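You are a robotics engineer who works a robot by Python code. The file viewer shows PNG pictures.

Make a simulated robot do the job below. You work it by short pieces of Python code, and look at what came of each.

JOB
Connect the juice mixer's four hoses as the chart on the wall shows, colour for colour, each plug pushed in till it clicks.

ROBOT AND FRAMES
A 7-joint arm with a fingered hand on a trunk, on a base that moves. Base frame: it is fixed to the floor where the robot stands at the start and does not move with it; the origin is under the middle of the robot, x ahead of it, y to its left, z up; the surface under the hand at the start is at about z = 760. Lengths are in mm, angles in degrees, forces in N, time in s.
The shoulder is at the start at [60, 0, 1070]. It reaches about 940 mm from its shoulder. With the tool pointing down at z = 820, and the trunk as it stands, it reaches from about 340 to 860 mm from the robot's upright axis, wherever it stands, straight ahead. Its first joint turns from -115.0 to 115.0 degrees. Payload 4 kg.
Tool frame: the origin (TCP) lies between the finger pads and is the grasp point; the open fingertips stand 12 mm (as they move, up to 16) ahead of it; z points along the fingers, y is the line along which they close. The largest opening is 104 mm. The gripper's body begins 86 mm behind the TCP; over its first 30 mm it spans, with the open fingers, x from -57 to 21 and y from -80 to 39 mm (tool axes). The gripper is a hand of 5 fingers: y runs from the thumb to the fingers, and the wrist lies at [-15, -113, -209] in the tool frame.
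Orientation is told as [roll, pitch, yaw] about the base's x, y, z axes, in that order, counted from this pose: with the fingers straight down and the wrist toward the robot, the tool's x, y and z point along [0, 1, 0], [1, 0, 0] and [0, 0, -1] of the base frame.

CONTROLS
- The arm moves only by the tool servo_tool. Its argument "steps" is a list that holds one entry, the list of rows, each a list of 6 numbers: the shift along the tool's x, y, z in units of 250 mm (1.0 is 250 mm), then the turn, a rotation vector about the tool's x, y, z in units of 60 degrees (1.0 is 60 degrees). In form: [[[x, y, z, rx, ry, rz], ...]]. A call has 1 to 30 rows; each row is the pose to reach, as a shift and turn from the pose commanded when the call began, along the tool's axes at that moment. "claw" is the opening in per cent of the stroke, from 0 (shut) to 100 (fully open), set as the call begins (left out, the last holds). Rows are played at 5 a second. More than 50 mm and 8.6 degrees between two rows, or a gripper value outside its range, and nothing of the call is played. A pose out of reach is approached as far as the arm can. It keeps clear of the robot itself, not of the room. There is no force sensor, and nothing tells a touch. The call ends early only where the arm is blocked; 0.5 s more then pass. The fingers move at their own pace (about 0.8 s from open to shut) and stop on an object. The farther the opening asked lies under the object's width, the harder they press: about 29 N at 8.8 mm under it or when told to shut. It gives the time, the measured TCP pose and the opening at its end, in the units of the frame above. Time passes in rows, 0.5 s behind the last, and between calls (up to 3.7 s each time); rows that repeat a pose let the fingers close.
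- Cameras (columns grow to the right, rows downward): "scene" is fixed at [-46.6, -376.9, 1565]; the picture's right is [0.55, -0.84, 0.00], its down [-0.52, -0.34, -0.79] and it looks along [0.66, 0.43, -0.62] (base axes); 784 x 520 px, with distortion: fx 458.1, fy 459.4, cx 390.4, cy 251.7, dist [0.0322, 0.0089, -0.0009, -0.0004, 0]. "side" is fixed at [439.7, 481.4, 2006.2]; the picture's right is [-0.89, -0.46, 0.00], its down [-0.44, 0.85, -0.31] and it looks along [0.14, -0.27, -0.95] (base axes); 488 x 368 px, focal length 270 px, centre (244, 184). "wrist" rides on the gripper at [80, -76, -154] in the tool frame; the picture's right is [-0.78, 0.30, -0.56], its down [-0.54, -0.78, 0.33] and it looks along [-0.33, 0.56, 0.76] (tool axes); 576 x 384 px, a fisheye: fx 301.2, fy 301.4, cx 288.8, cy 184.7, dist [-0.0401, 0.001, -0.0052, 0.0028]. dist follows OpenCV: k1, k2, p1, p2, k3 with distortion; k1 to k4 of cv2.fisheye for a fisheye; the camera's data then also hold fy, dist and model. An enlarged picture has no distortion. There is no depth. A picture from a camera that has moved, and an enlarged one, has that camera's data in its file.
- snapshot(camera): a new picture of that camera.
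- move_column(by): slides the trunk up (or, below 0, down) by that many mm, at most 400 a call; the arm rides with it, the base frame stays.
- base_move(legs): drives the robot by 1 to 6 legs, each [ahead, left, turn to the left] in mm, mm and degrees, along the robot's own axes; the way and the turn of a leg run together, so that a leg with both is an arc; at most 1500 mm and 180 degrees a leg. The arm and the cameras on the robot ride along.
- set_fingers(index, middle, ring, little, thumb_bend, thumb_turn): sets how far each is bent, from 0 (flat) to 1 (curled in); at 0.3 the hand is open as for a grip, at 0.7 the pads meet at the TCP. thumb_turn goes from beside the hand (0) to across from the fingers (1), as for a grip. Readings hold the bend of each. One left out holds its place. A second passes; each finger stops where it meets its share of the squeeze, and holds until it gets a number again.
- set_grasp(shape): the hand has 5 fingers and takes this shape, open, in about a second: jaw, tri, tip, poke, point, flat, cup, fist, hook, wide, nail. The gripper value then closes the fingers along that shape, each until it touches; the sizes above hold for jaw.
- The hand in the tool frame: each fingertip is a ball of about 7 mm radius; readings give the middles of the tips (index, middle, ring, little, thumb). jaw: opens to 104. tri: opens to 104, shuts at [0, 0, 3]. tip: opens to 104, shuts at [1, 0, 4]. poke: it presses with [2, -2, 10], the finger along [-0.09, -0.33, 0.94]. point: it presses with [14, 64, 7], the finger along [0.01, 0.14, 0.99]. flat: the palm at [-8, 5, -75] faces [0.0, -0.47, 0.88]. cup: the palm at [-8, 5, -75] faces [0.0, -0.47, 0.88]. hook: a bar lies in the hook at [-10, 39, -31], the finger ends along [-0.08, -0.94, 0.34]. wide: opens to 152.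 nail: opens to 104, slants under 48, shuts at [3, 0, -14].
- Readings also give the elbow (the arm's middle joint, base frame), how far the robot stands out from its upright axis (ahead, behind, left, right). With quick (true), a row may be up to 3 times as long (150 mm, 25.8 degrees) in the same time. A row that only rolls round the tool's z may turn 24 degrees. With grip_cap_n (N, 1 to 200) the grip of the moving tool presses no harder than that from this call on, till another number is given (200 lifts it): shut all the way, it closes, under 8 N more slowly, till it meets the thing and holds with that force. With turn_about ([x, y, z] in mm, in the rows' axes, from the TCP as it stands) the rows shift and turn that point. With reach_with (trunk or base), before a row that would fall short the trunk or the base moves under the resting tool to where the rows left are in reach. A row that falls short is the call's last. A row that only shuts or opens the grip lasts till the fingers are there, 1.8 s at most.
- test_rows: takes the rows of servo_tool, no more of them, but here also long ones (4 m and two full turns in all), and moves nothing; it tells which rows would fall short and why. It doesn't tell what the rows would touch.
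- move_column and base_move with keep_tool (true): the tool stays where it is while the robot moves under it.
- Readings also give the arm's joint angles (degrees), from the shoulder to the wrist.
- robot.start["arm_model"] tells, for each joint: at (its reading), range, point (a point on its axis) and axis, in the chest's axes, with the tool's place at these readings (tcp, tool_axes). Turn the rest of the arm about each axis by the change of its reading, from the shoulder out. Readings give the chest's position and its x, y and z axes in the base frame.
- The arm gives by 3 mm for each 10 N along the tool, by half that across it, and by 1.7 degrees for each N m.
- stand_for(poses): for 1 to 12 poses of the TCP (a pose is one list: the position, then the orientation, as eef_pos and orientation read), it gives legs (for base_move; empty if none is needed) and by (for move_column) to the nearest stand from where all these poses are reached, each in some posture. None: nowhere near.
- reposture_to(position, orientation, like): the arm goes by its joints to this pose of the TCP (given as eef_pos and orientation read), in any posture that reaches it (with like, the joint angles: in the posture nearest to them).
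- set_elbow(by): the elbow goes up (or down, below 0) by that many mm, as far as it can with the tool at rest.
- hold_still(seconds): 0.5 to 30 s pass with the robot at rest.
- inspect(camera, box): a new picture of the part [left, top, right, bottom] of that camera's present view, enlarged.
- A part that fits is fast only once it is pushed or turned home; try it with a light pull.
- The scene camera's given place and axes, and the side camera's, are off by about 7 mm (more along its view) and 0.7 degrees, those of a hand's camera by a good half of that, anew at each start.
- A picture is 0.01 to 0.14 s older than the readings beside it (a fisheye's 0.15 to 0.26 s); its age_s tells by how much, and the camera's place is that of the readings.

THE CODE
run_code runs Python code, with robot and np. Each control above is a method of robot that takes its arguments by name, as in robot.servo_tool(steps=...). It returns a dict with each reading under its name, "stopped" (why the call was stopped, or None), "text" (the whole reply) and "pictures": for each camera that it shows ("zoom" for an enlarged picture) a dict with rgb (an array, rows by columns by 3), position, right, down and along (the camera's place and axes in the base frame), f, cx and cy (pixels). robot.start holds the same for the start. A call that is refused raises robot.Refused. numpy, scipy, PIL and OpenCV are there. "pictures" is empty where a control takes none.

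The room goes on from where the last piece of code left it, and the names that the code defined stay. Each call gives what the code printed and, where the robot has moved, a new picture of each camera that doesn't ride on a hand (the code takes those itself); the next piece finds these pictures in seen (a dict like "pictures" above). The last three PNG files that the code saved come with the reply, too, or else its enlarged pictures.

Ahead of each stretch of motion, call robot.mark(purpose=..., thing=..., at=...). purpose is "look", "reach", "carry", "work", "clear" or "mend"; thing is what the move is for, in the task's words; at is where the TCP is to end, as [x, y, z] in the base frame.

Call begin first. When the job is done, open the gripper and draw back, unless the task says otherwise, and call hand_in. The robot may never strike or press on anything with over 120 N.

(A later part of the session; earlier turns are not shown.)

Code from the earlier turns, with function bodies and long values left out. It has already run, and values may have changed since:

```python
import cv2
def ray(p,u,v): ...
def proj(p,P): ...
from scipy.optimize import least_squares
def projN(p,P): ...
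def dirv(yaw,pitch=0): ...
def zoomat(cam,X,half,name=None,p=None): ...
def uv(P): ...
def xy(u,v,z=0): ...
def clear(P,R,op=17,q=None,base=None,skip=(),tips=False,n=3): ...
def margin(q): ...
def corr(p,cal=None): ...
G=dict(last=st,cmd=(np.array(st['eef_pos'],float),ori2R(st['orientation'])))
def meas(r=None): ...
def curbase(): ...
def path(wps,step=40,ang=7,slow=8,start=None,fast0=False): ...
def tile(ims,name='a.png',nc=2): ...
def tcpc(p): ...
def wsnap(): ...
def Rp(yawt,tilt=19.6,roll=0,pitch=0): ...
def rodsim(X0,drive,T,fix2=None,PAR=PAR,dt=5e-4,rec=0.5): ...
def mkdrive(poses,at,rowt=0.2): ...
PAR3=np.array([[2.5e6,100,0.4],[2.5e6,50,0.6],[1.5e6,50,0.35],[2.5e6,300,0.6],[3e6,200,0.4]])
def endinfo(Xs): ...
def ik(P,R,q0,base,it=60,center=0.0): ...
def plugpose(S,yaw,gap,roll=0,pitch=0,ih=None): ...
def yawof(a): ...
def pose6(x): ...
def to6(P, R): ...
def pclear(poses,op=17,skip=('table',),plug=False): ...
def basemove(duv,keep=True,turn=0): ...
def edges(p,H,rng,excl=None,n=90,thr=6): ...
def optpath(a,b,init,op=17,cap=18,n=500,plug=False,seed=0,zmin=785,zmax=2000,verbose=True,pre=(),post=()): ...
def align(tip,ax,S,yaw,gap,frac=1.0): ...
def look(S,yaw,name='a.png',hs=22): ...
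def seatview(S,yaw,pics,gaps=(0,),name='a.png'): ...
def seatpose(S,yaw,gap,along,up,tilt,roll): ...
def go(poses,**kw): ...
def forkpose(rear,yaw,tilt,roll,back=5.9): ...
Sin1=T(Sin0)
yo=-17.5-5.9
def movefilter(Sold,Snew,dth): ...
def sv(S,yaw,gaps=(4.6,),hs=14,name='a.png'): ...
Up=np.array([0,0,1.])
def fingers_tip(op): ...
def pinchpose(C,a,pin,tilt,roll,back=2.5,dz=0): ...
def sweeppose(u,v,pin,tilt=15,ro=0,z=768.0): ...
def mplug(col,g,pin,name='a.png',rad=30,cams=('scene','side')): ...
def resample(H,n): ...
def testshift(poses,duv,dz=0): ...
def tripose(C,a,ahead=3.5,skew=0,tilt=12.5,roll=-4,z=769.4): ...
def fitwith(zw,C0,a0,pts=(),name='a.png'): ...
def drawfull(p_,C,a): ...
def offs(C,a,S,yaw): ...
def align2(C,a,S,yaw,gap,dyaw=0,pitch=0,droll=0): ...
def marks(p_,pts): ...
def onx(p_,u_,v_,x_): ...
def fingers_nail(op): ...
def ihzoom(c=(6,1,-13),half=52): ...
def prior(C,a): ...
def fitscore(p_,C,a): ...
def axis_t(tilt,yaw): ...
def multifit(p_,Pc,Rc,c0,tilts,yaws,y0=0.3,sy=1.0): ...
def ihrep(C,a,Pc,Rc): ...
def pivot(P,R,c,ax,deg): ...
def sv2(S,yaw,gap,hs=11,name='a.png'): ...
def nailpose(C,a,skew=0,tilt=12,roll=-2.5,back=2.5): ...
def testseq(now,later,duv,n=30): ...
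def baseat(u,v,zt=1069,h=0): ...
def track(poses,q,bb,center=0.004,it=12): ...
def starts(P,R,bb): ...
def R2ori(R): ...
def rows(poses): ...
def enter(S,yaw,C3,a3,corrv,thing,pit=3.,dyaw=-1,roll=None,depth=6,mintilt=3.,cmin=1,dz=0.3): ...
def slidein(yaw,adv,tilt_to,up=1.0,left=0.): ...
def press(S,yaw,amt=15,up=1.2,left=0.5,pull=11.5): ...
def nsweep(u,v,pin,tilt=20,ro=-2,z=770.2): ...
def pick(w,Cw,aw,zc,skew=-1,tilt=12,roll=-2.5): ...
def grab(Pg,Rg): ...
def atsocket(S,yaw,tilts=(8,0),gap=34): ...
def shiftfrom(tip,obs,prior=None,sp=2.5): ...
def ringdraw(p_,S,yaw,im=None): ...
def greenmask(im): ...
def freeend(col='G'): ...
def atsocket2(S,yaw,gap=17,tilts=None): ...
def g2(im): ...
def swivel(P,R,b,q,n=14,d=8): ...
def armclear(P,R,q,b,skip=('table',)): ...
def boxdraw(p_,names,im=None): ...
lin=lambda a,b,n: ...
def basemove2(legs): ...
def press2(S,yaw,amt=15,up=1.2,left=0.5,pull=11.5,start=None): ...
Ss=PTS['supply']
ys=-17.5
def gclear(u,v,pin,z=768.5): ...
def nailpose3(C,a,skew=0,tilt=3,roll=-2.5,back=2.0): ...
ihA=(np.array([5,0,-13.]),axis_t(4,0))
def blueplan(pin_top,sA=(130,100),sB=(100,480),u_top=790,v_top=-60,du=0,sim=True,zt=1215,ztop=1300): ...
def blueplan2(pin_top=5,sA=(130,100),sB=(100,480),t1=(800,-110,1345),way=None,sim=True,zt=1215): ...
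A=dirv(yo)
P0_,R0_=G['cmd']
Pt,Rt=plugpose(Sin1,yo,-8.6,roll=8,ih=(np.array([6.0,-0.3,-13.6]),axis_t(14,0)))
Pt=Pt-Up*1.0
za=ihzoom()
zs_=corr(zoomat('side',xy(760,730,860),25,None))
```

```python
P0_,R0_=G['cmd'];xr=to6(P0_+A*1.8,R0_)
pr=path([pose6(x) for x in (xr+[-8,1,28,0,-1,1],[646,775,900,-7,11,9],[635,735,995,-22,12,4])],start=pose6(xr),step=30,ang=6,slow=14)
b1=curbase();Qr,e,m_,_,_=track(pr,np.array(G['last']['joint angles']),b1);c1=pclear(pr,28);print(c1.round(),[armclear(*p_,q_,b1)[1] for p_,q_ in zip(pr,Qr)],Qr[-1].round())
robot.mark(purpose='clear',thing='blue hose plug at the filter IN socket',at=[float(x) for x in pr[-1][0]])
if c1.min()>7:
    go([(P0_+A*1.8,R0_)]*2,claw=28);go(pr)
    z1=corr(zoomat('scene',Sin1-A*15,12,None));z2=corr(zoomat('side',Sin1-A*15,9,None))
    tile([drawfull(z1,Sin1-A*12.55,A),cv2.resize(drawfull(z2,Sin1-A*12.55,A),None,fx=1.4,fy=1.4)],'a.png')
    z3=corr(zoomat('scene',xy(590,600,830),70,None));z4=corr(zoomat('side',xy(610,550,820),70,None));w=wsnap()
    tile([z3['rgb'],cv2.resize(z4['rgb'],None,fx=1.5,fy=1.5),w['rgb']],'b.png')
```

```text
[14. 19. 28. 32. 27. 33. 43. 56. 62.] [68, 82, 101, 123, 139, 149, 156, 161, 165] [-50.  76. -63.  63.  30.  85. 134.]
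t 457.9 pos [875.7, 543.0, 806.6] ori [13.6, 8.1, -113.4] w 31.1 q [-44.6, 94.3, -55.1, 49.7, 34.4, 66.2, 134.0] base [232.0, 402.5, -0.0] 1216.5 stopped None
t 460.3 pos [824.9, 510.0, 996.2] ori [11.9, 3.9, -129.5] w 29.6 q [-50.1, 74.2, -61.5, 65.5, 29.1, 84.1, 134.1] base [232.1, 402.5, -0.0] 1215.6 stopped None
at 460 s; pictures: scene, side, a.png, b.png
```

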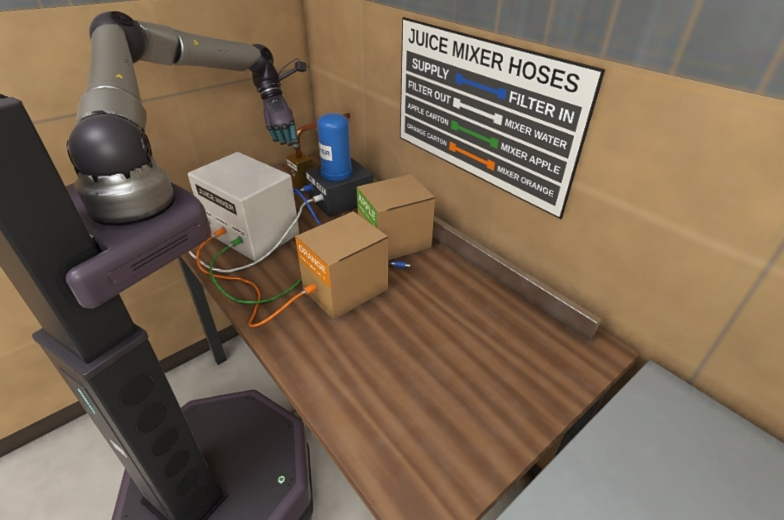

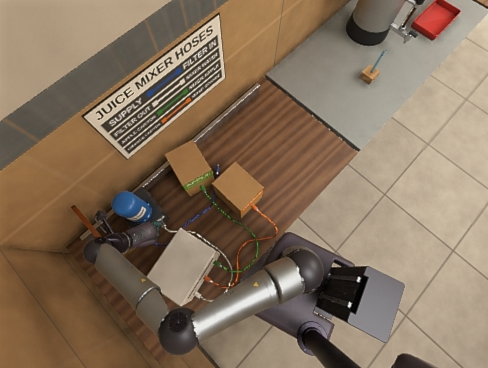

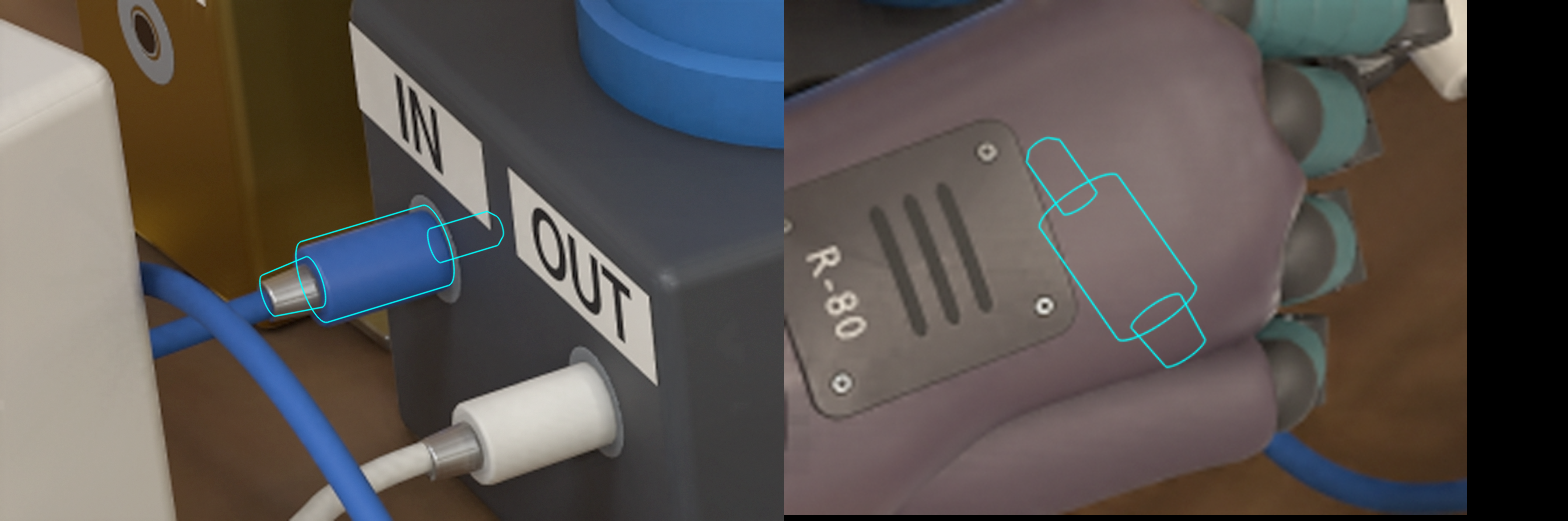

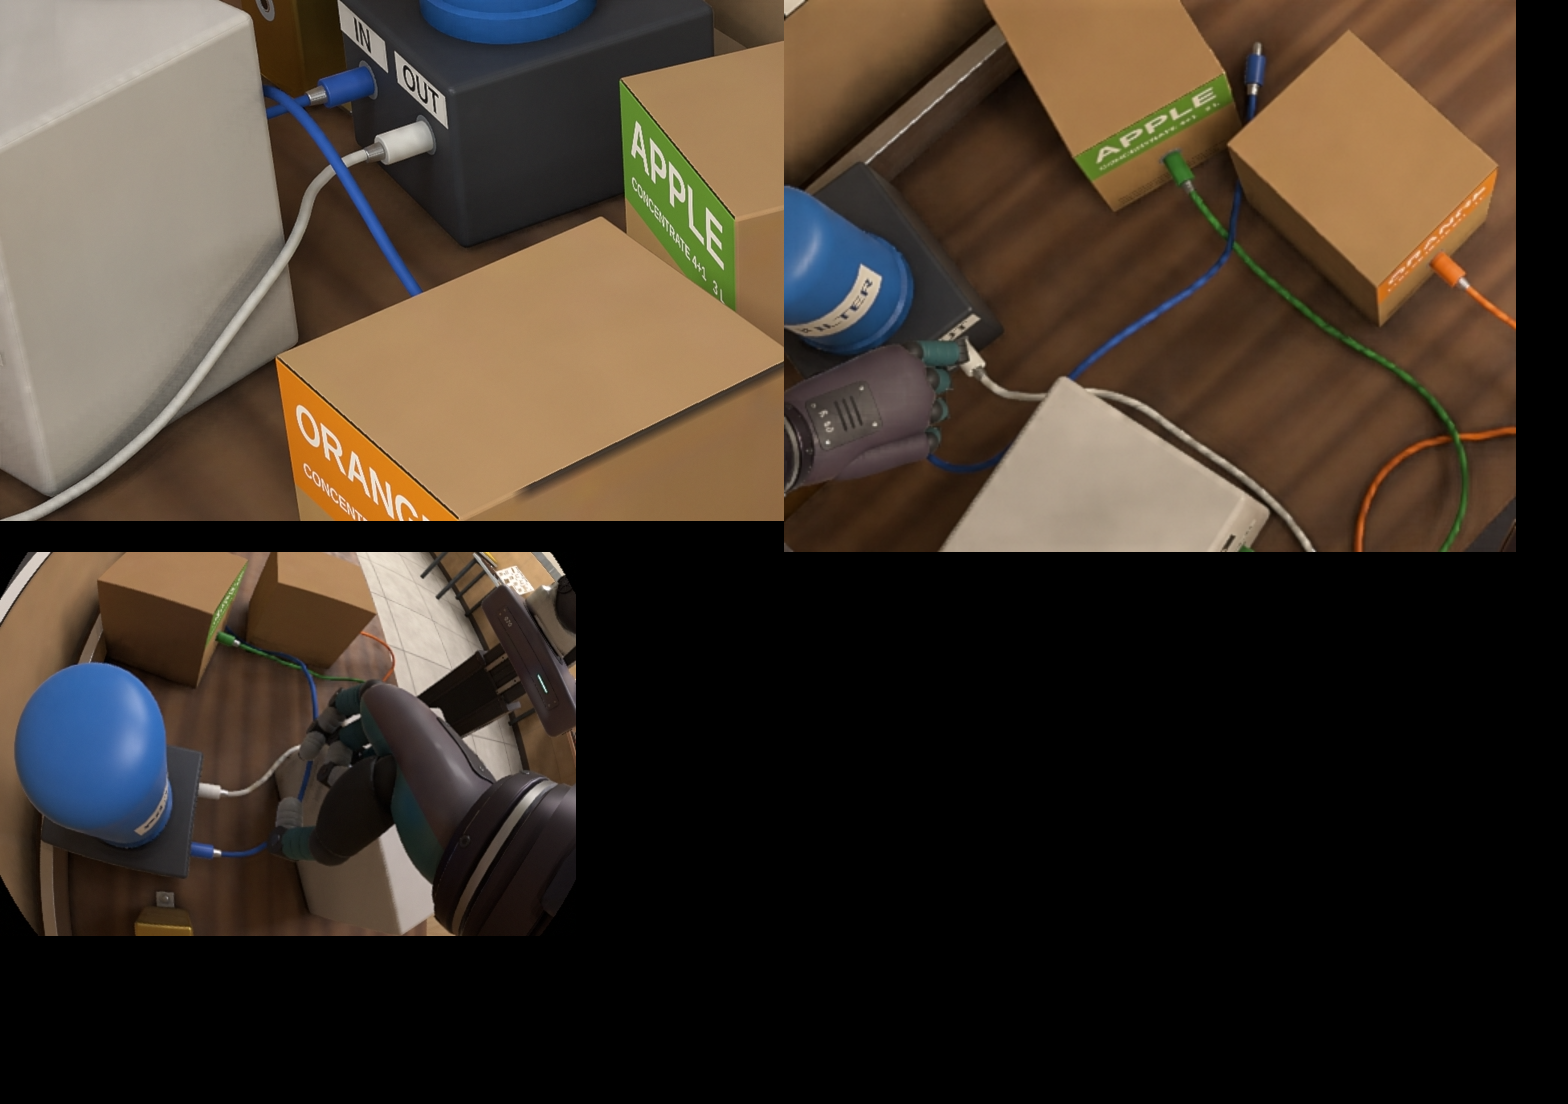

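```python
z5=corr(zoomat('wrist',xy(580,520,815),75,None,w))
def bluemask(im):
    h=cv2.cvtColor(im,cv2.COLOR_RGB2HSV);return (h[...,0]>103)&(h[...,0]<122)&(h[...,1]>90)&(h[...,2]>25)
def hosefit(pics,init,iters=3,maxd=(30,14,7),wl=0.6,fixed=()):
    from scipy.ndimage import map_coordinates
    from scipy.spatial import cKDTree
    sk=[]
    for p_ in pics:
        m=bluemask(p_['rgb']);dt=cv2.GaussianBlur(cv2.distanceTransform(m.astype(np.uint8),cv2.DIST_L2,5),(0,0),1)
        mx=cv2.dilate(dt,np.ones((5,5)));ys_,xs_=np.nonzero((dt>mx-0.45)&(dt>1.2)&(dt<16));sk.append(np.c_[xs_,ys_].astype(float))
    X=np.array(init,float)
    for md in maxd:
        tr=[cKDTree(s) for s in sk];obs=[]
        for p_,s,t_ in zip(pics,sk,tr):
            U=projN(p_,X);T=np.gradient(U,axis=0);T/=np.linalg.norm(T,axis=1)[:,None]+1e-9;Nn=np.c_[-T[:,1],T[:,0]]
            sc=np.linalg.norm(proj(p_,X[len(X)//2]+p_['right'])-proj(p_,X[len(X)//2]))
            d,i=t_.query(U);ok=(d<md*sc*0.5+2)&(abs(((s[i]-U)*T).sum(1))<4);obs.append((p_,ok,s[i],Nn,sc))
        X0=X.copy()
        def f(x):
            Y=x.reshape(-1,3);r=[(((projN(p_,Y)-S_)*Nn).sum(1)/sc*ok)/0.6 for p_,ok,S_,Nn,sc in obs]
            L=np.linalg.norm(np.diff(Y,axis=0),axis=1)
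            return np.r_[np.concatenate(r),np.diff(Y,3,axis=0).ravel()*wl,np.diff(L)*0.5,(Y-X0).ravel()*0.02,np.concatenate([(Y[k]-v_)*1.0 for k,v_ in fixed]) if fixed else []]
        X=least_squares(f,X.ravel(),loss='soft_l1',max_nfev=25).x.reshape(-1,3)
    return X,[o[1] for o in obs]
z4h=corr(zoomat('side',xy(620,480,800),45,None))
Cf,af=mplug('B',xy(695,340,768.5),308,name='c.png',rad=25)
pts=np.array([Cf,xy(660,385,766),xy(620,440,778),xy(575,495,800),xy(560,560,825),xy(562,630,845),xy(545,700,850),xy(560,765,830),xy(610,783,820),Sin1-A*36,Sin1-A*12.5])
from scipy.interpolate import CubicSpline
dl=np.r_[0,np.cumsum(np.linalg.norm(np.diff(pts,axis=0),axis=1))];init=CubicSpline(dl,pts)(np.linspace(0,dl[-1],44))
Xh,oks=hosefit([z3,z4,z4h,z5,w],init,fixed=((0,Cf),(-1,Sin1-A*12.5)))
sl=np.r_[0,np.cumsum(np.linalg.norm(np.diff(Xh,axis=0),axis=1))]
for i in range(0,44,2):print(round(sl[i]),uv(Xh[i]).round(),Xh[i,2].round(),[int(o[i]) for o in oks])
ims=[]
for p_ in (z3,z4h,z5,w):
    im=g2(p_['rgb']).copy()
    for U in projN(p_,Xh):cv2.circle(im,(int(U[0]),int(U[1])),2,(255,255,0),-1)
    ims.append(im)
tile(ims,'a.png');print(sl[-1])
```

```text
[700.9 347.8] 769.3 pin 311.1
0 [701. 349.] 769.0 [0, 1, 1, 0, 0]
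19 [686. 357.] 775.0 [0, 0, 0, 0, 0]
43 [673. 378.] 776.0 [0, 0, 1, 0, 0]
73 [655. 401.] 776.0 [0, 0, 0, 1, 0]
104 [635. 425.] 781.0 [0, 0, 0, 1, 0]
137 [615. 448.] 793.0 [0, 1, 1, 1, 0]
171 [596. 468.] 811.0 [0, 1, 1, 1, 0]
203 [579. 486.] 832.0 [0, 1, 1, 1, 0]
234 [569. 508.] 852.0 [0, 1, 1, 0, 0]
266 [566. 535.] 868.0 [1, 1, 1, 0, 0]
298 [568. 564.] 881.0 [1, 1, 1, 0, 0]
329 [570. 595.] 889.0 [0, 1, 1, 0, 0]
359 [570. 625.] 892.0 [0, 0, 0, 0, 0]
389 [567. 654.] 890.0 [0, 0, 0, 0, 0]
418 [565. 682.] 882.0 [0, 0, 0, 0, 1]
446 [567. 706.] 869.0 [0, 0, 0, 0, 1]
473 [574. 728.] 854.0 [0, 0, 0, 0, 0]
499 [584. 747.] 840.0 [0, 1, 0, 0, 0]
523 [598. 763.] 829.0 [0, 1, 0, 0, 1]
545 [618. 771.] 826.0 [0, 1, 0, 0, 1]
569 [642. 771.] 825.0 [1, 0, 0, 0, 1]
594 [667. 769.] 825.0 [1, 0, 0, 0, 1]
606.8200898031614
at 460 s; pictures: c.png, a.png
```

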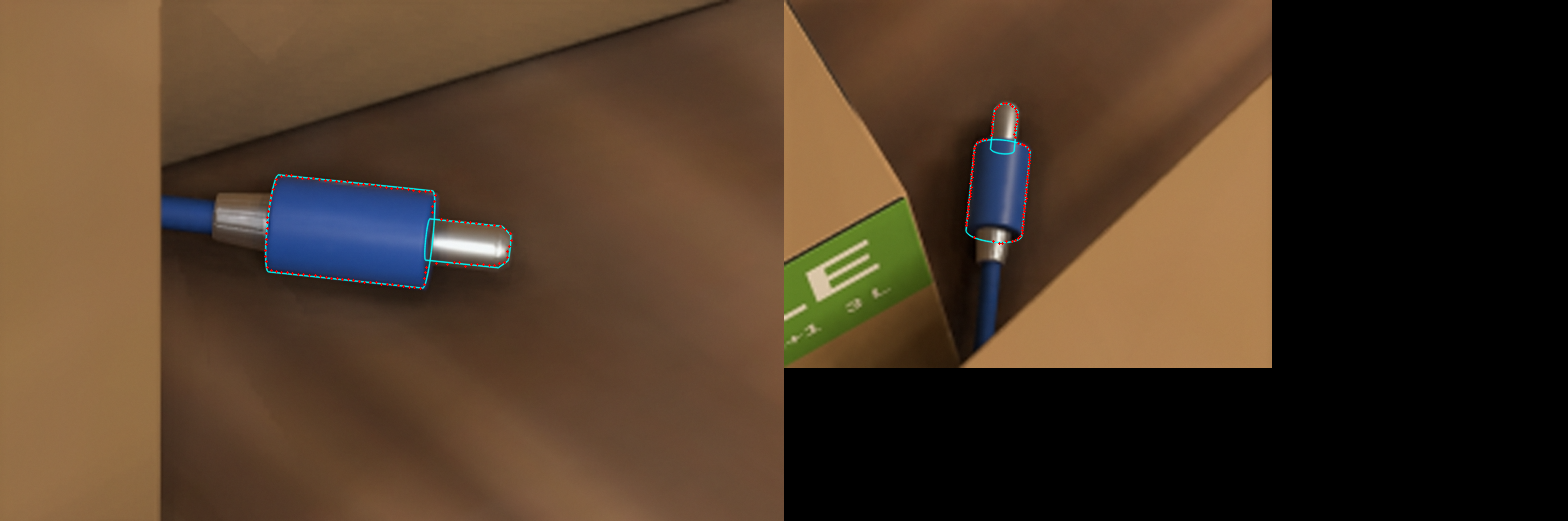

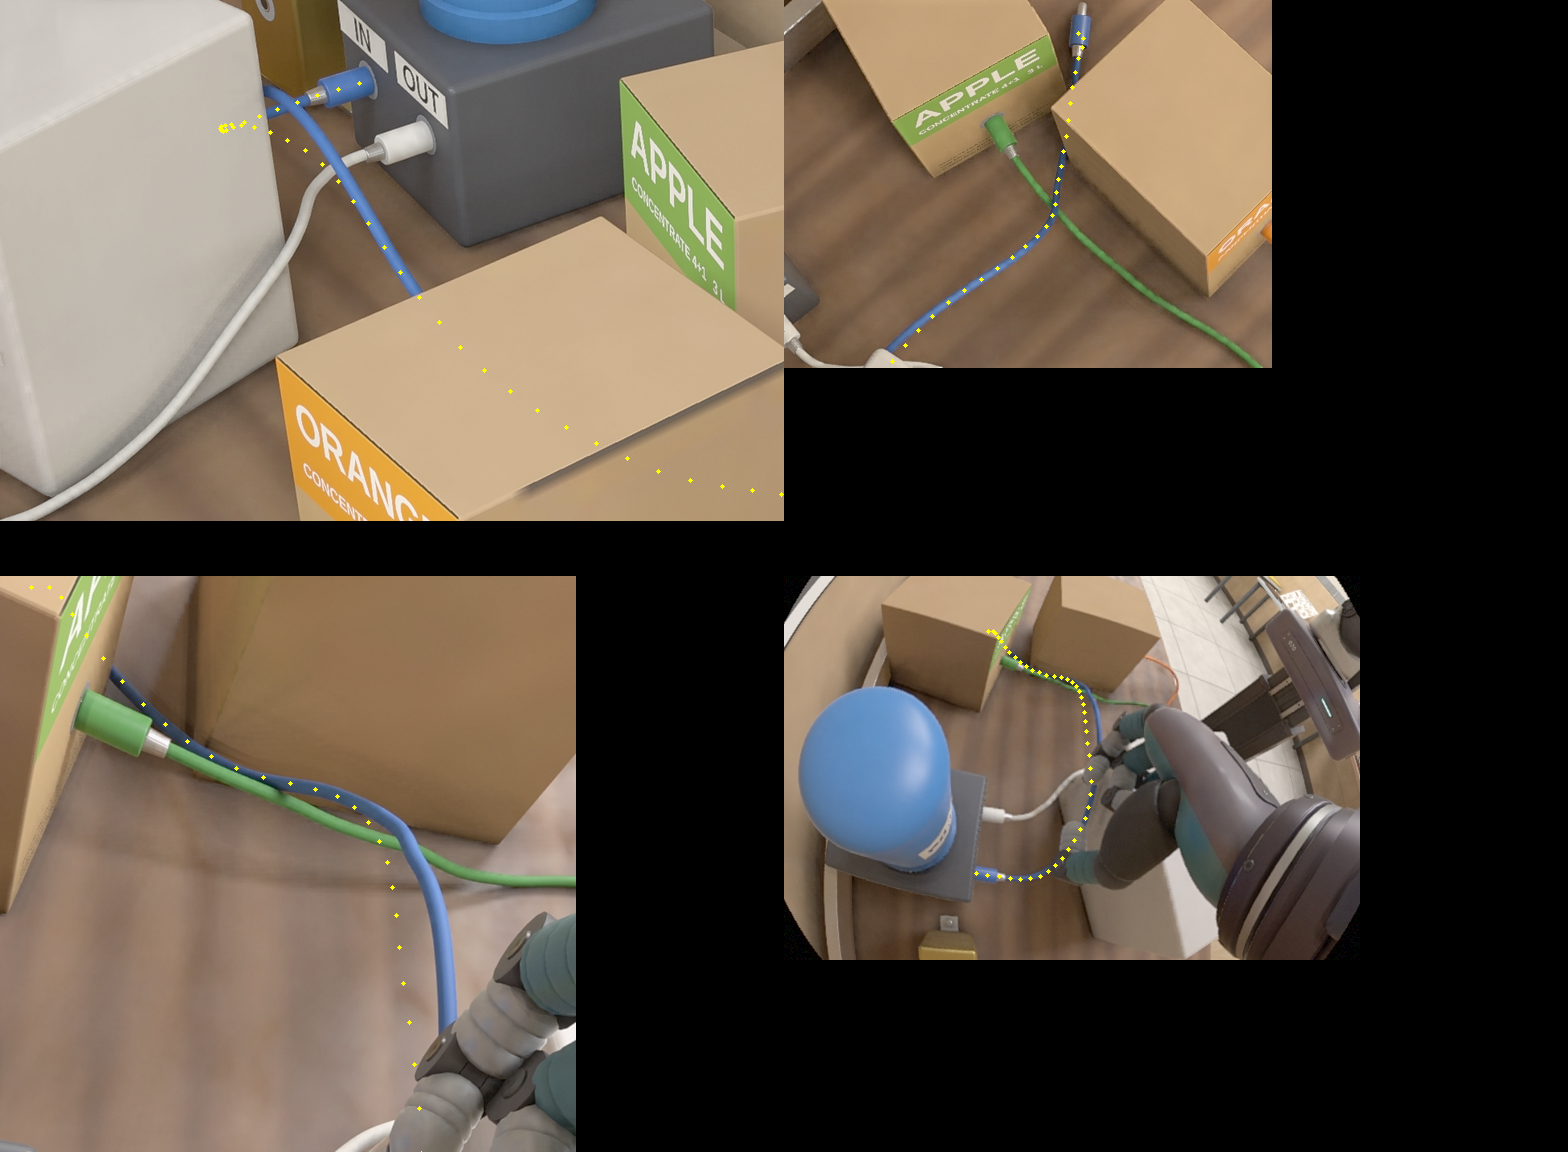

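```python
def ridge(p_,maxr=16):
    m=bluemask(p_['rgb']);dt=cv2.GaussianBlur(cv2.distanceTransform(m.astype(np.uint8),cv2.DIST_L2,5),(0,0),1);return dt
from scipy.ndimage import map_coordinates
dt5=ridge(z5);dt3=ridge(z3);dtw=ridge(w)
def snap2(p_,dt,U,n=(1,0),r=8):
    n=np.array(n,float);n/=np.linalg.norm(n);t=np.linspace(-r,r,81);v_=map_coordinates(dt,[U[1]+t*n[1],U[0]+t*n[0]],order=1);k=v_>v_.max()*0.5;return np.array(U)+n*(t[k]*v_[k]).sum()/v_[k].sum()
dt4=ridge(z4h);out=[]
for U,n_ in [((278,165),(1,0)),((275,185),(1,0)),((271,207),(1,0.2)),((264,227),(1,0.6)),((250,243),(0.8,1)),((230,258),(0.6,1)),((205,275),(0.6,1)),((180,290),(0.6,1)),((155,307),(0.6,1)),((130,327),(0.7,1)),((112,346),(0.8,1))]:
    U=snap2(z4h,dt4,U,n_);o_,d_=ray(z4h,*U);zz=np.linspace(765,960,400);Y=o_+np.outer((zz-o_[2])/d_[2],d_);res=[]
    for p_,dt in ((z5,dt5),(z3,dt3)):
        V_=projN(p_,Y);val=map_coordinates(dt,[V_[:,1],V_[:,0]],order=1,cval=0)
        if val.max()>1.5:
            i=val.argmax();k=(val>val.max()*0.5)&(abs(zz-zz[i])<25);res.append(((zz[k]*val[k]).sum()/val[k].sum(),zz[k].max()-zz[k].min()))
        else:res.append((np.nan,np.nan))
    z_=res[0][0] if np.isfinite(res[0][0]) else res[1][0];X=o_+d_*(z_-o_[2])/d_[2];out.append(X);print(U.round(1),np.round(res,1).tolist(),uv(X).round(1))
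```

```text
[277. 165.] [[793.4, 2.9], [nan, nan]] [615.7 447.3]
[273. 185.] [[806.4, 2.4], [nan, nan]] [601.7 463.2]
[270.6 206.9] [[823.6, 4.9], [nan, nan]] [584.7 479.2]
[262.6 226.2] [[843.7, 3.9], [nan, nan]] [572.4 496.7]
[248.9 241.6] [[860.4, 3.9], [871.2, 4.4]] [566.7 514.3]
[229.8 257.7] [[877.9, 3.9], [877.2, 30.3]] [563.4 534.7]
[204.5 274.1] [[892.1, 3.9], [887.8, 37.1]] [564.2 557.9]
[180.2 290.3] [[904.5, 3.4], [900.6, 30.3]] [564.9 579.6]
[155.2 307.4] [[912.6, 3.9], [913.4, 36.2]] [566.4 601.5]
[129.8 326.7] [[916.1, 3.9], [916.1, 10.3]] [568.1 624.5]
[110.4 344.1] [[nan, nan], [912.0, 11.7]] [569.7 643.4]
at 460 s; pictures: none, as the robot has not moved
```

```python
Hs=np.array([Cf,xy(684,367,769),xy(660,395,772),xy(637,423,781)]+out);sl=np.r_[0,np.cumsum(np.linalg.norm(np.diff(Hs,axis=0),axis=1))];print(sl.round())
csH=CubicSpline(sl,Hs)
def hosepose(X,head,pitch,ih=20,roll=0):
    R=Rp(head,pitch+ih,roll);return np.array(X)-R@np.array([3,-0.5,-13.6]),R
sP=245;XP=csH(sP);tP=-(csH(sP+20)-csH(sP-20));tP/=np.linalg.norm(tP);hP=(yawof(tP)+17.5);pP=np.degrees(np.arcsin(tP[2]));print(uv(XP),XP[2],hP,pP)
for ih_ in (15,20,25):
    for ro in (0,8,15):
        P_,R_=hosepose(XP,hP,pP,ih_,ro);print(ih_,ro,to6(P_,R_).round(),clear(P_,R_,24,tips=True))
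b1=curbase();q0=np.array(G['last']['joint angles'])
Ph,Rh=hosepose(XP,hP,pP,21,8)
pa=path([pose6([600,610,1000,-55,0,6]),(Ph+Rh@np.array([0,0,-45.]),Rh),(Ph,Rh)],step=30,ang=7)
Qa,e,m_,j_,_=track(pa,q0,b1);print(e,m_,j_,Qa[-1].round(),pclear(pa,24).round(),[armclear(*p_,q_,b1)[1] for p_,q_ in zip(pa,Qa)])
WL=[(564,528,925,-68,-18),(562,542,1010,-68,18),(565,552,1050,-82,38),(575,560,1040,-99,36),(580,568,990,-101,18),(580,572,958,-101,3)]
pl=path([hosepose(xy(*x[:3]),x[3],x[4],21,5) for x in WL],start=(Ph,Rh),step=24,ang=7)
Ql,e,m_,j_,_=track(pl,Qa[-1],b1);print(e,m_,j_,Ql[-1].round(),pclear(pl,8).round(),[armclear(*p_,q_,b1)[1] for p_,q_ in zip(pl,Ql)])
X0h=csH(np.clip(np.linspace(sP,sP-250,11),-10,None))
allp=[(P_+R_@np.array([3,-0.5,-13.6]),R_) for P_,R_ in [(Ph,Rh)]+pl]
d_,T_=mkdrive(allp,-axis_t(21,0));o=rodsim(X0h,d_,T_+1,PAR=PAR3,rec=0.4)
for k in range(len(o)):print(uv(o[k,0,0]).round(),o[k,0,0,2].round(),[(int(uv(x[-1])[0]),int(uv(x[-1])[1]),int(x[-1,2])) for x in o[k]])
```

```text
[  0.  26.  63. 100. 134. 159. 188. 218. 243. 270. 297. 322. 345. 369.
 388.]
[566.3 516.1] 861.9670134815472 -77.2392097035116 -41.36328222596568
15 0 [564. 524. 851. -77. -26.   0.] [('apple', 8), ('orange', 27), ('mixer', 92)]
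15 8 [565. 525. 851. -77. -26.   8.] [('apple', 18), ('orange', 25), ('mixer', 92)]
15 15 [567. 525. 851. -77. -26.  15.] [('orange', 23), ('apple', 28), ('table', 89)]
20 0 [564. 524. 850. -77. -21.   0.] [('apple', 20), ('orange', 32), ('mixer', 88)]
20 8 [566. 524. 850. -77. -21.   8.] [('orange', 30), ('apple', 30), ('mixer', 88)]
20 15 [567. 524. 851. -77. -21.  15.] [('orange', 29), ('apple', 40), ('mixer', 88)]
25 0 [564. 523. 850. -77. -16.   0.] [('apple', 30), ('orange', 37), ('mixer', 84)]
25 8 [566. 523. 850. -77. -16.   8.] [('orange', 36), ('apple', 42), ('mixer', 84)]
25 15 [567. 523. 850. -77. -16.  15.] [('orange', 34), ('apple', 52), ('mixer', 84)]
2.720716545535317e-06 23.721572391220747 4.807792797409286 [-14.  78. -47.  82.  56.  83. 126.] [60. 56. 56. 55. 61. 73. 76. 78. 78. 52. 30. 20. 26. 31.] [158, 149, 142, 138, 138, 144, 151, 160, 171, 181, 150, 125, 110, 100]
41.00832721158003 0.0 8.291948184917572 [-46. 104. -98.  75.  47. 115. 172.] [36. 45. 60. 61. 55. 52. 51. 52. 54. 56. 60. 65. 65. 62. 52. 40. 44. 32.
 22. 16. 13. 11.] [112, 130, 138, 124, 118, 116, 117, 117, 118, 115, 107, 99, 86, 80, 84]
[566. 516.] 862.0 [(704, 344, 769), (704, 344, 769), (704, 344, 769), (704, 344, 769), (704, 344, 769)]
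[565. 520.] 885.0 [(693, 343, 768), (692, 342, 768), (695, 346, 768), (698, 346, 768), (694, 344, 768)]
[564. 527.] 919.0 [(673, 363, 768), (673, 363, 768), (675, 365, 768), (677, 365, 768), (673, 363, 768)]
[563. 532.] 953.0 [(640, 404, 770), (647, 398, 776), (640, 407, 768), (637, 405, 768), (635, 405, 768)]
[562. 538.] 986.0 [(636, 412, 811), (646, 374, 839), (626, 422, 803), (619, 441, 793), (626, 425, 802)]
[562. 543.] 1014.0 [(635, 388, 868), (629, 353, 897), (626, 420, 844), (609, 442, 832), (626, 423, 845)]
[563. 548.] 1041.0 [(621, 367, 927), (607, 341, 951), (628, 383, 910), (601, 442, 871), (627, 377, 918)]
[566. 553.] 1050.0 [(581, 354, 957), (575, 334, 987), (621, 381, 931), (593, 442, 888), (570, 369, 938)]
[575. 560.] 1040.0 [(528, 370, 938), (533, 348, 969), (621, 381, 930), (585, 442, 881), (553, 367, 938)]
[579. 566.] 1005.0 [(525, 345, 938), (519, 343, 939), (621, 354, 923), (546, 442, 836), (544, 342, 938)]
[580. 570.] 973.0 [(522, 332, 938), (521, 332, 938), (621, 335, 930), (550, 443, 792), (541, 328, 938)]
[580. 572.] 958.0 [(522, 330, 938), (521, 330, 938), (620, 331, 935), (558, 451, 768), (541, 326, 938)]
[580. 572.] 958.0 [(522, 330, 938), (521, 330, 938), (620, 331, 935), (554, 451, 768), (541, 326, 938)]
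[580. 572.] 958.0 [(522, 330, 938), (521, 330, 938), (620, 331, 935), (556, 451, 768), (541, 326, 938)]
[580. 572.] 958.0 [(522, 330, 938), (521, 330, 938), (620, 331, 935), (556, 451, 768), (541, 326, 938)]
at 460 s; pictures: none, as the robot has not moved
```

```python
for sP in (215,228,240):
    XP=csH(sP);tP=-(csH(sP+18)-csH(sP-18));tP/=np.linalg.norm(tP);hP=(yawof(tP)+17.5);pP=np.degrees(np.arcsin(tP[2]))
    print(sP,uv(XP).round(),XP[2].round(),round(hP),round(pP),[(ih_,ro,clear(*hosepose(XP,hP,pP,ih_,ro),22,tips=True,n=1)[0]) for ih_ in (18,23) for ro in (10,25)])
sP=228;XP=csH(sP);tP=-(csH(sP+18)-csH(sP-18));tP/=np.linalg.norm(tP);hP=(yawof(tP)+17.5);pP=np.degrees(np.arcsin(tP[2]))
def hoseplan(ro0,ro1,WL,sim=False,bb=None,ih_=21):
    bb=bb or b1
    Ph,Rh=hosepose(XP,hP,pP,ih_,ro0)
    pa=path([pose6([600,610,1000,-50,0,ro0*0.6]),(Ph+Rh@np.array([0,0,-40.]),Rh),(Ph,Rh)],step=30,ang=7)
    Qa,e,m_,j_,_=track(pa,q0,bb);print(ro0,ro1,'in: err %.0f margin %.0f'%(e,m_),Qa[-1].round(),pclear(pa,22).min().round(),min([armclear(*p_,q_,bb)[1] for p_,q_ in zip(pa,Qa)]))
    pl=path([hosepose(xy(*x[:3]),x[3],x[4],ih_,ro0+(ro1-ro0)*min(1,(i+1)/3)) for i,x in enumerate(WL)],start=(Ph,Rh),step=24,ang=7)
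    Ql,e,m_,j_,_=track(pl,Qa[-1],bb);print('   lift: err %.0f margin %.0f'%(e,m_),Ql[np.argmin([margin(q_).min() for q_ in Ql])].round(),pclear(pl,8).round(),min([armclear(*p_,q_,bb)[1] for p_,q_ in zip(pl,Ql)]))
    if sim:
        X0h=csH(np.clip(np.linspace(sP,sP-225,10),-10,None))
        allp=[(P_+R_@np.array([3,-0.5,-13.6]),R_) for P_,R_ in [(Ph,Rh)]+pl]
        d_,T_=mkdrive(allp,-axis_t(ih_,0));o=rodsim(X0h,d_,T_+1,PAR=PAR3,rec=0.4)
        for k in range(len(o)):print(uv(o[k,0,0]).round(),o[k,0,0,2].round(),[(int(uv(x[-1])[0]),int(uv(x[-1])[1]),int(x[-1,2])) for x in o[k]])
    return pa,pl,Ph,Rh
WL=[(566,515,915,-66,-18),(564,528,1000,-66,15),(565,535,1050,-76,34),(570,542,1045,-95,32),(574,552,995,-98,16),(575,556,960,-98,2)]
for ro0,ro1 in ((15,15),(20,25),(25,35)):hoseplan(ro0,ro1,WL)
hoseplan(20,25,WL,bb=baseat(100,600,1215))
_=hoseplan(22,28,WL,sim=True)
```

```text
215 [573. 495.] 842.0 -63 -43 [(18, 10, ('orange', 0)), (18, 25, ('orange', -6)), (23, 10, ('orange', 4)), (23, 25, ('orange', -2))]
228 [570. 504.] 851.0 -71 -42 [(18, 10, ('orange', 12)), (18, 25, ('orange', 7)), (23, 10, ('orange', 17)), (23, 25, ('orange', 12))]
240 [567. 512.] 859.0 -75 -42 [(18, 10, ('orange', 23)), (18, 25, ('orange', 19)), (23, 10, ('orange', 28)), (23, 25, ('orange', 25))]
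15 15 in: err 0 margin 29 [-13.  77. -45.  86.  56.  75. 115.] -1.0 100
   lift: err 30 margin 0 [ -47.  110. -109.   80.   59.  115.  172.] [18. 25. 38. 52. 62. 61. 58. 57. 57. 62. 69. 73. 70. 68. 65. 60. 45. 31.
 23. 19. 16.] 92
20 25 in: err 0 margin 30 [-13.  75. -44.  90.  59.  70. 111.] -4.0 103
   lift: err 37 margin 0 [ -48.  117. -117.   87.   69.  115.  172.] [16. 24. 35. 50. 61. 61. 56. 55. 55. 59. 66. 70. 67. 65. 63. 57. 41. 27.
 19. 14. 12.] 69
25 35 in: err 0 margin 31 [-13.  73. -43.  94.  63.  65. 106.] -5.0 105
   lift: err 25 margin 0 [ -49.  127. -128.   95.   81.  115.  172.] [15. 22. 33. 47. 60. 60. 55. 53. 53. 56. 63. 67. 65. 63. 61. 55. 39. 23.
 15. 10.  8.] 50
20 25 in: err 0 margin 41 [  5.  76. -45.  85.  52.  70. 100.] -4.0 103
   lift: err 0 margin 4 [ -36.  112. -107.   92.   64.  101.  168.] [16. 24. 35. 50. 61. 61. 56. 55. 55. 59. 66. 70. 67. 65. 63. 57. 41. 27.
 19. 14. 12.] 73
22 28 in: err 0 margin 31 [-13.  74. -44.  92.  61.  68. 109.] -5.0 104
   lift: err 15 margin 0 [ -53.  117. -114.   91.   69.  108.  172.] [16. 23. 34. 49. 61. 60. 56. 54. 55. 58. 65. 69. 67. 65. 62. 56. 40. 26.
 17. 13. 11.] 64
[570. 504.] 851.0 [(698, 350, 769), (698, 350, 769), (698, 350, 769), (698, 350, 769), (698, 350, 769)]
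[568. 508.] 875.0 [(693, 355, 768), (693, 355, 768), (693, 356, 768), (693, 355, 768), (693, 355, 768)]
[566. 515.] 912.0 [(663, 377, 768), (661, 377, 768), (664, 378, 768), (668, 379, 768), (664, 378, 768)]
[565. 520.] 949.0 [(648, 401, 793), (651, 372, 815), (632, 415, 781), (625, 429, 772), (632, 414, 782)]
[564. 526.] 984.0 [(650, 381, 859), (650, 371, 868), (638, 404, 835), (627, 428, 821), (637, 406, 834)]
[564. 530.] 1017.0 [(628, 363, 911), (621, 344, 932), (630, 375, 901), (629, 424, 867), (629, 371, 906)]
[565. 534.] 1047.0 [(574, 345, 963), (560, 327, 996), (616, 374, 939), (623, 409, 917), (614, 373, 941)]
[567. 538.] 1049.0 [(530, 350, 972), (535, 333, 1001), (507, 366, 957), (621, 406, 924), (508, 363, 961)]
[571. 544.] 1037.0 [(497, 365, 958), (488, 353, 985), (515, 373, 938), (621, 404, 920), (516, 374, 938)]
[574. 552.] 994.0 [(502, 353, 938), (514, 349, 938), (505, 351, 938), (621, 361, 923), (507, 351, 938)]
[575. 555.] 967.0 [(503, 346, 938), (513, 342, 938), (504, 345, 938), (621, 347, 929), (506, 344, 938)]
[575. 556.] 960.0 [(503, 345, 938), (513, 341, 938), (504, 344, 938), (621, 344, 931), (506, 344, 938)]
[575. 556.] 960.0 [(503, 345, 938), (513, 341, 938), (504, 344, 938), (621, 344, 931), (506, 344, 938)]
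[575. 556.] 960.0 [(503, 345, 938), (513, 341, 938), (504, 344, 938), (621, 344, 931), (506, 344, 938)]
at 460 s; pictures: none, as the robot has not moved
```

```python
sP=235;XP=csH(sP);tP=-(csH(sP+18)-csH(sP-18));tP/=np.linalg.norm(tP);hP=(yawof(tP)+17.5);pP=np.degrees(np.arcsin(tP[2]));print(uv(XP),XP[2],hP,pP)
WL=[(564,520,918,-68,-18),(563,533,1000,-68,15),(564,541,1048,-76,34),(566,548,1045,-92,32),(570,558,995,-94,16),(572,562,960,-94,2)]
Ph,Rh=hosepose(XP,hP,pP,21,12);Ppre=Ph+Up*42-dirv(hP-17.5)*6
pa=path([pose6([600,620,995,-48,0,8]),(Ppre+Up*45,Rh),(Ppre,Rh)],step=30,ang=7)
Qa,e,m_,j_,_=track(pa,q0,b1);print('in',e,m_,Qa[-1].round(),pclear(pa,24).round())
Pe,Re=plugpose(Ss,ys,26,roll=7,pitch=3,ih=ihA)
for sB in ((100,600),(120,680),(150,680),(120,760)):
    bb=baseat(*sB,1215);q_=Qa[-1]
    for t in np.linspace(0,1,12):q_,e=ik(Ppre,Rh,q_,baseat(*(uv(b1)*(1-t)+np.array(sB)*t),1215),it=12,center=0.004)
    pl=path([(Ph,Rh)],start=(Ppre,Rh))+path([hosepose(xy(*x[:3]),x[3],x[4],21,12+3*min(1,(i+1)/3)) for i,x in enumerate(WL)],start=(Ph,Rh),step=24,ang=7)
    Ql,e,m_,j_,_=track(pl,q_,bb);print(sB,'lift: err %.0f margin %.0f'%(e,m_),Ql[np.argmin([margin(q_).min() for q_ in Ql])].round(),pclear(pl,8).min().round(),min([armclear(*p_,q_,bb)[1] for p_,q_ in zip(pl,Ql)]))
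    Pg_,Rg_=nailpose(xy(545,335,939),dirv(-95-17.5));Pg_[2]+=171
    p2=path([(pl[-1][0]+Up*50,pl[-1][1]),(Pg_+Up*40,Rg_),(Pg_,Rg_)],start=pl[-1]);Q2,e,m_,j_,_=track(p2,Ql[-1],bb);print('    pinch: err %.0f margin %.0f'%(e,m_),Q2[-1].round())
    p3=path([pose6(x) for x in ([550,370,1020,-85,20,0],[580,600,1130,-35,30,3],[610,850,1060,-3,20,6],[630,893,900,0,9,7])]+[(Pe,Re)],start=(Pg_,Rg_));Q3,e,m_,j_,_=track(p3,Q2[-1],bb)
    print('    supply: err %.0f margin %.0f'%(e,m_),Q3[-1].round(),pclear(p3[3:],12).min().round(),min([armclear(*p_,q_,bb) for p_,q_ in zip(p3,Q3)],key=lambda kv:kv[1]))
```

```text
[568.1 508.8] 855.2872135445447 -73.62915311817015 -42.02598645045928
in 2.7633383298355733e-06 28.206788516470837 [-16.  72. -49.  88.  54.  82. 121.] [61. 59. 52. 50. 58. 70. 76. 83. 72. 56. 45. 36. 31.]
(100, 600) lift: err 0 margin 7 [ -38.  106. -100.   89.   54.   99.  165.] 12.0 96
    pinch: err 0 margin 15 [  7.  96. -83.  70.  55.  97. 130.]
    supply: err 0 margin 19 [-54. 102. -74.  62.  61.  71. 111.] 36.0 ('lwall', 70)
(120, 680) lift: err 0 margin 10 [-33.  99. -91.  95.  47.  83. 162.] 12.0 47
    pinch: err 0 margin 21 [ 18.  94. -80.  64.  50.  92. 128.]
    supply: err 0 margin 25 [-56.  97. -66.  79.  59.  59. 101.] 36.0 ('lwall', -7)
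(150, 680) lift: err 0 margin 11 [-36.  98. -89. 102.  46.  80. 161.] 12.0 36
    pinch: err 0 margin 26 [ 16.  93. -78.  71.  48.  87. 124.]
    supply: err 0 margin 29 [-60.  96. -63.  85.  59.  57. 101.] 36.0 ('lwall', -9)
(120, 760) lift: err 0 margin 14 [-23.  95. -88.  95.  45.  73. 158.] 12.0 10
    pinch: err 0 margin 21 [ 33.  93. -76.  48.  44.  92. 130.]
    supply: err 0 margin 25 [-48.  90. -57.  89.  52.  45.  94.] 36.0 ('lwall', -68)
at 460 s; pictures: none, as the robot has not moved
```

```python
robot.mark(purpose='mend',thing='blue hose (lift its free plug out from between the cartons)',at=[float(x) for x in Ph])
pa=path([pose6([600,620,995,-48,0,8]),(Ppre+Up*45,Rh),(Ppre,Rh)],step=30,ang=7)
go(pa,claw=22)
duv=np.array([110,615.])-uv(curbase());Pk,Rk=G['cmd'];basemove(duv,keep=True);G['cmd']=meas();print(to6(*meas()),to6(Pk,Rk))
w=wsnap();z5=corr(zoomat('wrist',XP,70,None,w));z3=corr(zoomat('scene',XP+Up*20,30,None));z4h=corr(zoomat('side',XP,22,None))
ims=[]
for p_ in (z5,z3,z4h):
    im=g2(p_['rgb']).copy()
    for U in projN(p_,csH(np.arange(155,330,10.))):cv2.circle(im,(int(U[0]),int(U[1])),2,(255,255,0),-1)
    U=proj(p_,XP);cv2.circle(im,(int(U[0]),int(U[1])),4,(255,0,0),1);ims.append(im)
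tile(ims,'a.png');print(tcpc(w)[0]-meas()[0])
```

```text
t 463.5 pos [695.4, 328.8, 887.2] ori [-21.2, 11.9, 178.9] w 23.1 q [-16.4, 72.4, -49.3, 89.2, 54.8, 81.4, 119.1] base [232.1, 402.5, -0.0] 1218.1 stopped None
t 467.3 pos [695.4, 326.0, 887.9] ori [-21.2, 12.0, 178.9] w 23.1 q [1.7, 74.9, -52.8, 86.0, 48.5, 81.0, 104.0] base [291.8, 554.4, 0.0] 1213.4 stopped None
base uv [111.6 616.5]
[565.2 520.  887.9 -73.6 -21.2  12. ] [566.1 522.5 885.8 -73.6 -21.   12. ]
[ 0.8 -0.4 -0.4]
at 467 s; pictures: scene, side, a.png
```

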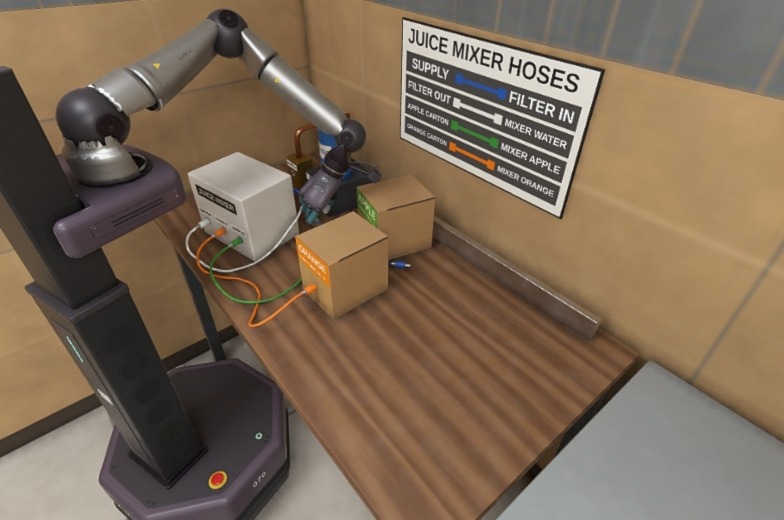

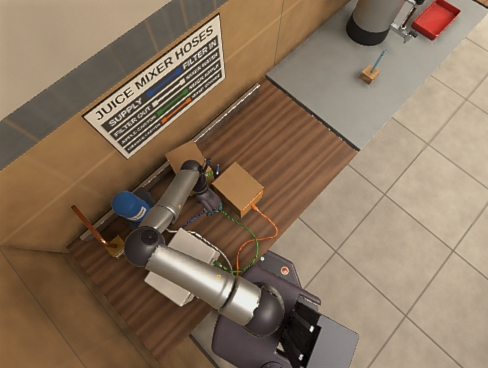

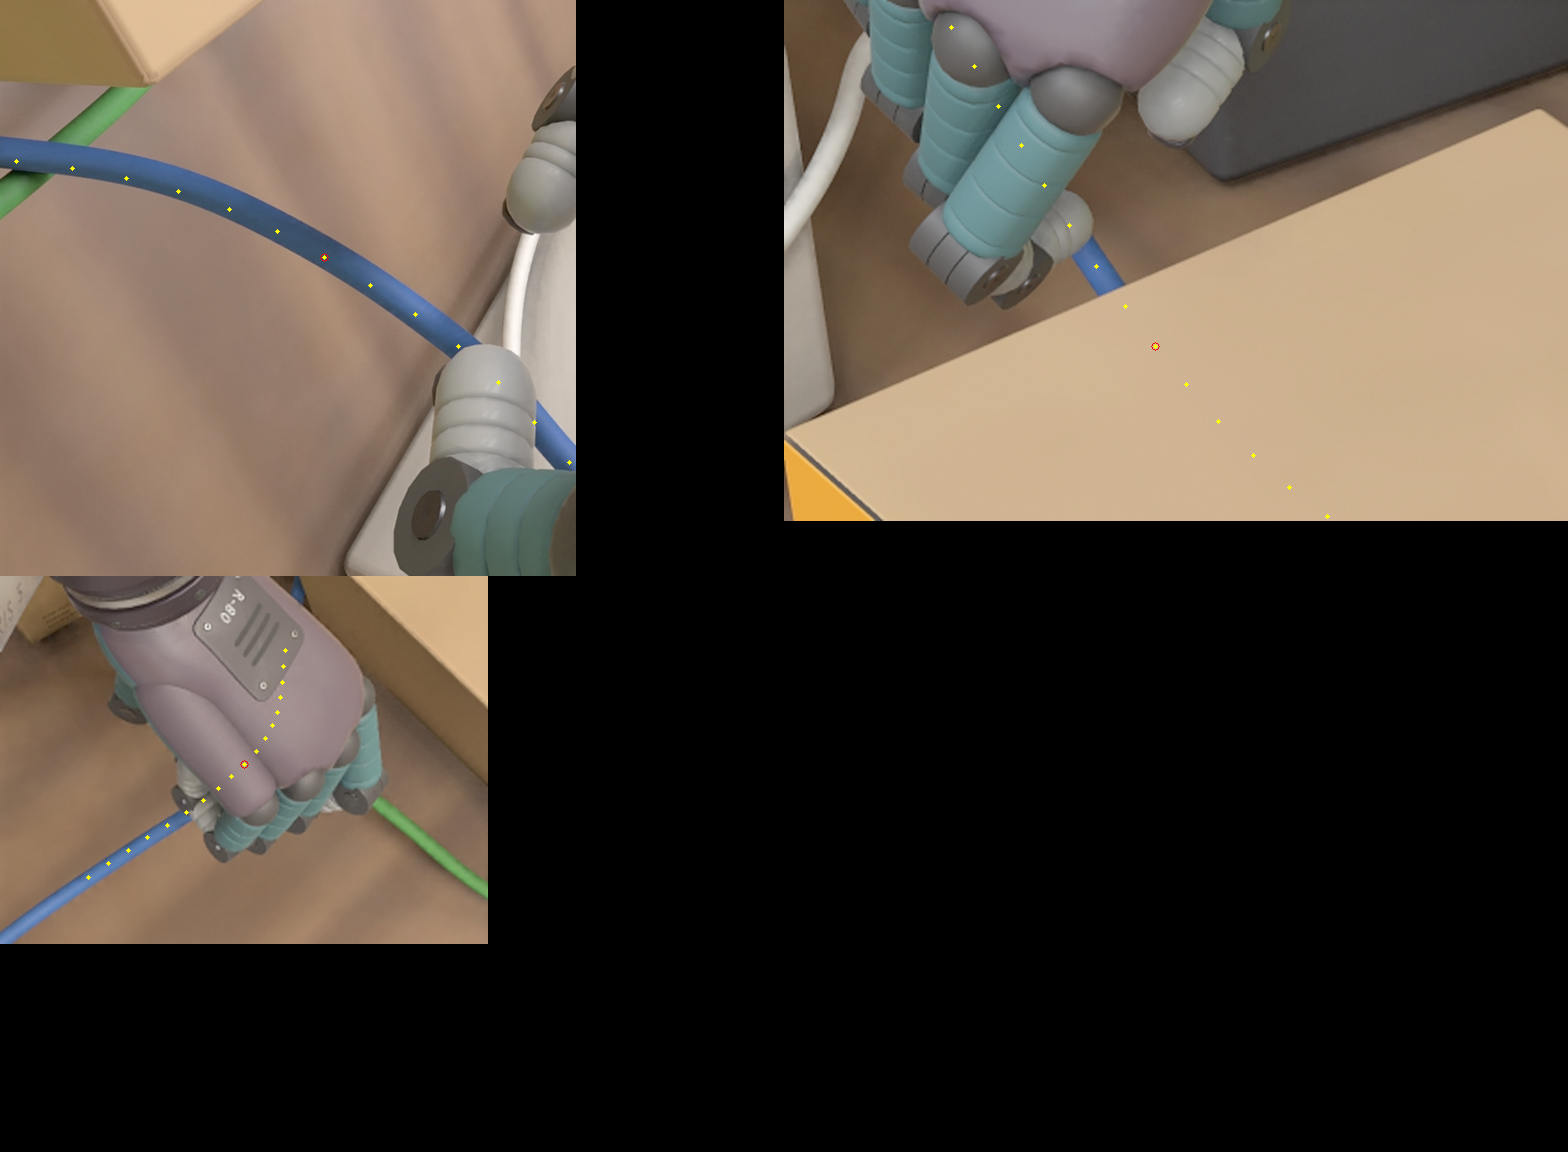

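```python
Ph2=Ph-Up*0.5
go(path([(Ph2,Rh)],step=15,ang=4,slow=5));print(to6(*meas()),to6(Ph2,Rh))
w2=wsnap();Pc,Rc=tcpc(w2);z6=corr(zoomat('wrist',XP,60,None,w2));print('hose in tool',Rc.T@(XP-Pc),G['last']['fingertips'])
im=g2(z6['rgb']).copy()
for U in projN(z6,csH(np.arange(195,290,10.))):cv2.circle(im,(int(U[0]),int(U[1])),2,(255,255,0),-1)
U=proj(z6,XP);cv2.circle(im,(int(U[0]),int(U[1])),4,(255,0,0),1)
z3=corr(zoomat('scene',XP+Up*20,30,None));tile([im,g2(z3['rgb'])],'a.png')
dt6=ridge(z6);Us=snap2(z6,dt6,U,(0.45,-0.9),30);print(U,Us,'half width',map_coordinates(dt6,[[Us[1]],[Us[0]]],order=1),'px/mm',np.linalg.norm(proj(z6,XP+z6['right'])-U))
```

```text
t 469.5 pos [697.4, 324.5, 842.1] ori [-21.2, 12.0, 178.9] w 23.1 q [3.7, 79.8, -49.6, 82.6, 50.6, 77.9, 105.1] base [291.9, 554.3, 0.0] 1213.4 stopped None
[567.5 519.2 842.1 -73.6 -21.2  12. ] [567.8 516.7 843.3 -73.6 -21.   12. ]
hose in tool [  5.5   1.9 -15.6] [[3.5, 18.8, -14.2], [-8.5, -4.5, -46.4], [-24.7, -6.9, -56.6], [-36.7, -7.6, -62.4], [2.3, -20.8, -15.2]]
[299.  253.1] [295.5 260.2] half width [19.1] px/mm 7.436704145780482
at 470 s; pictures: scene, side, a.png
```

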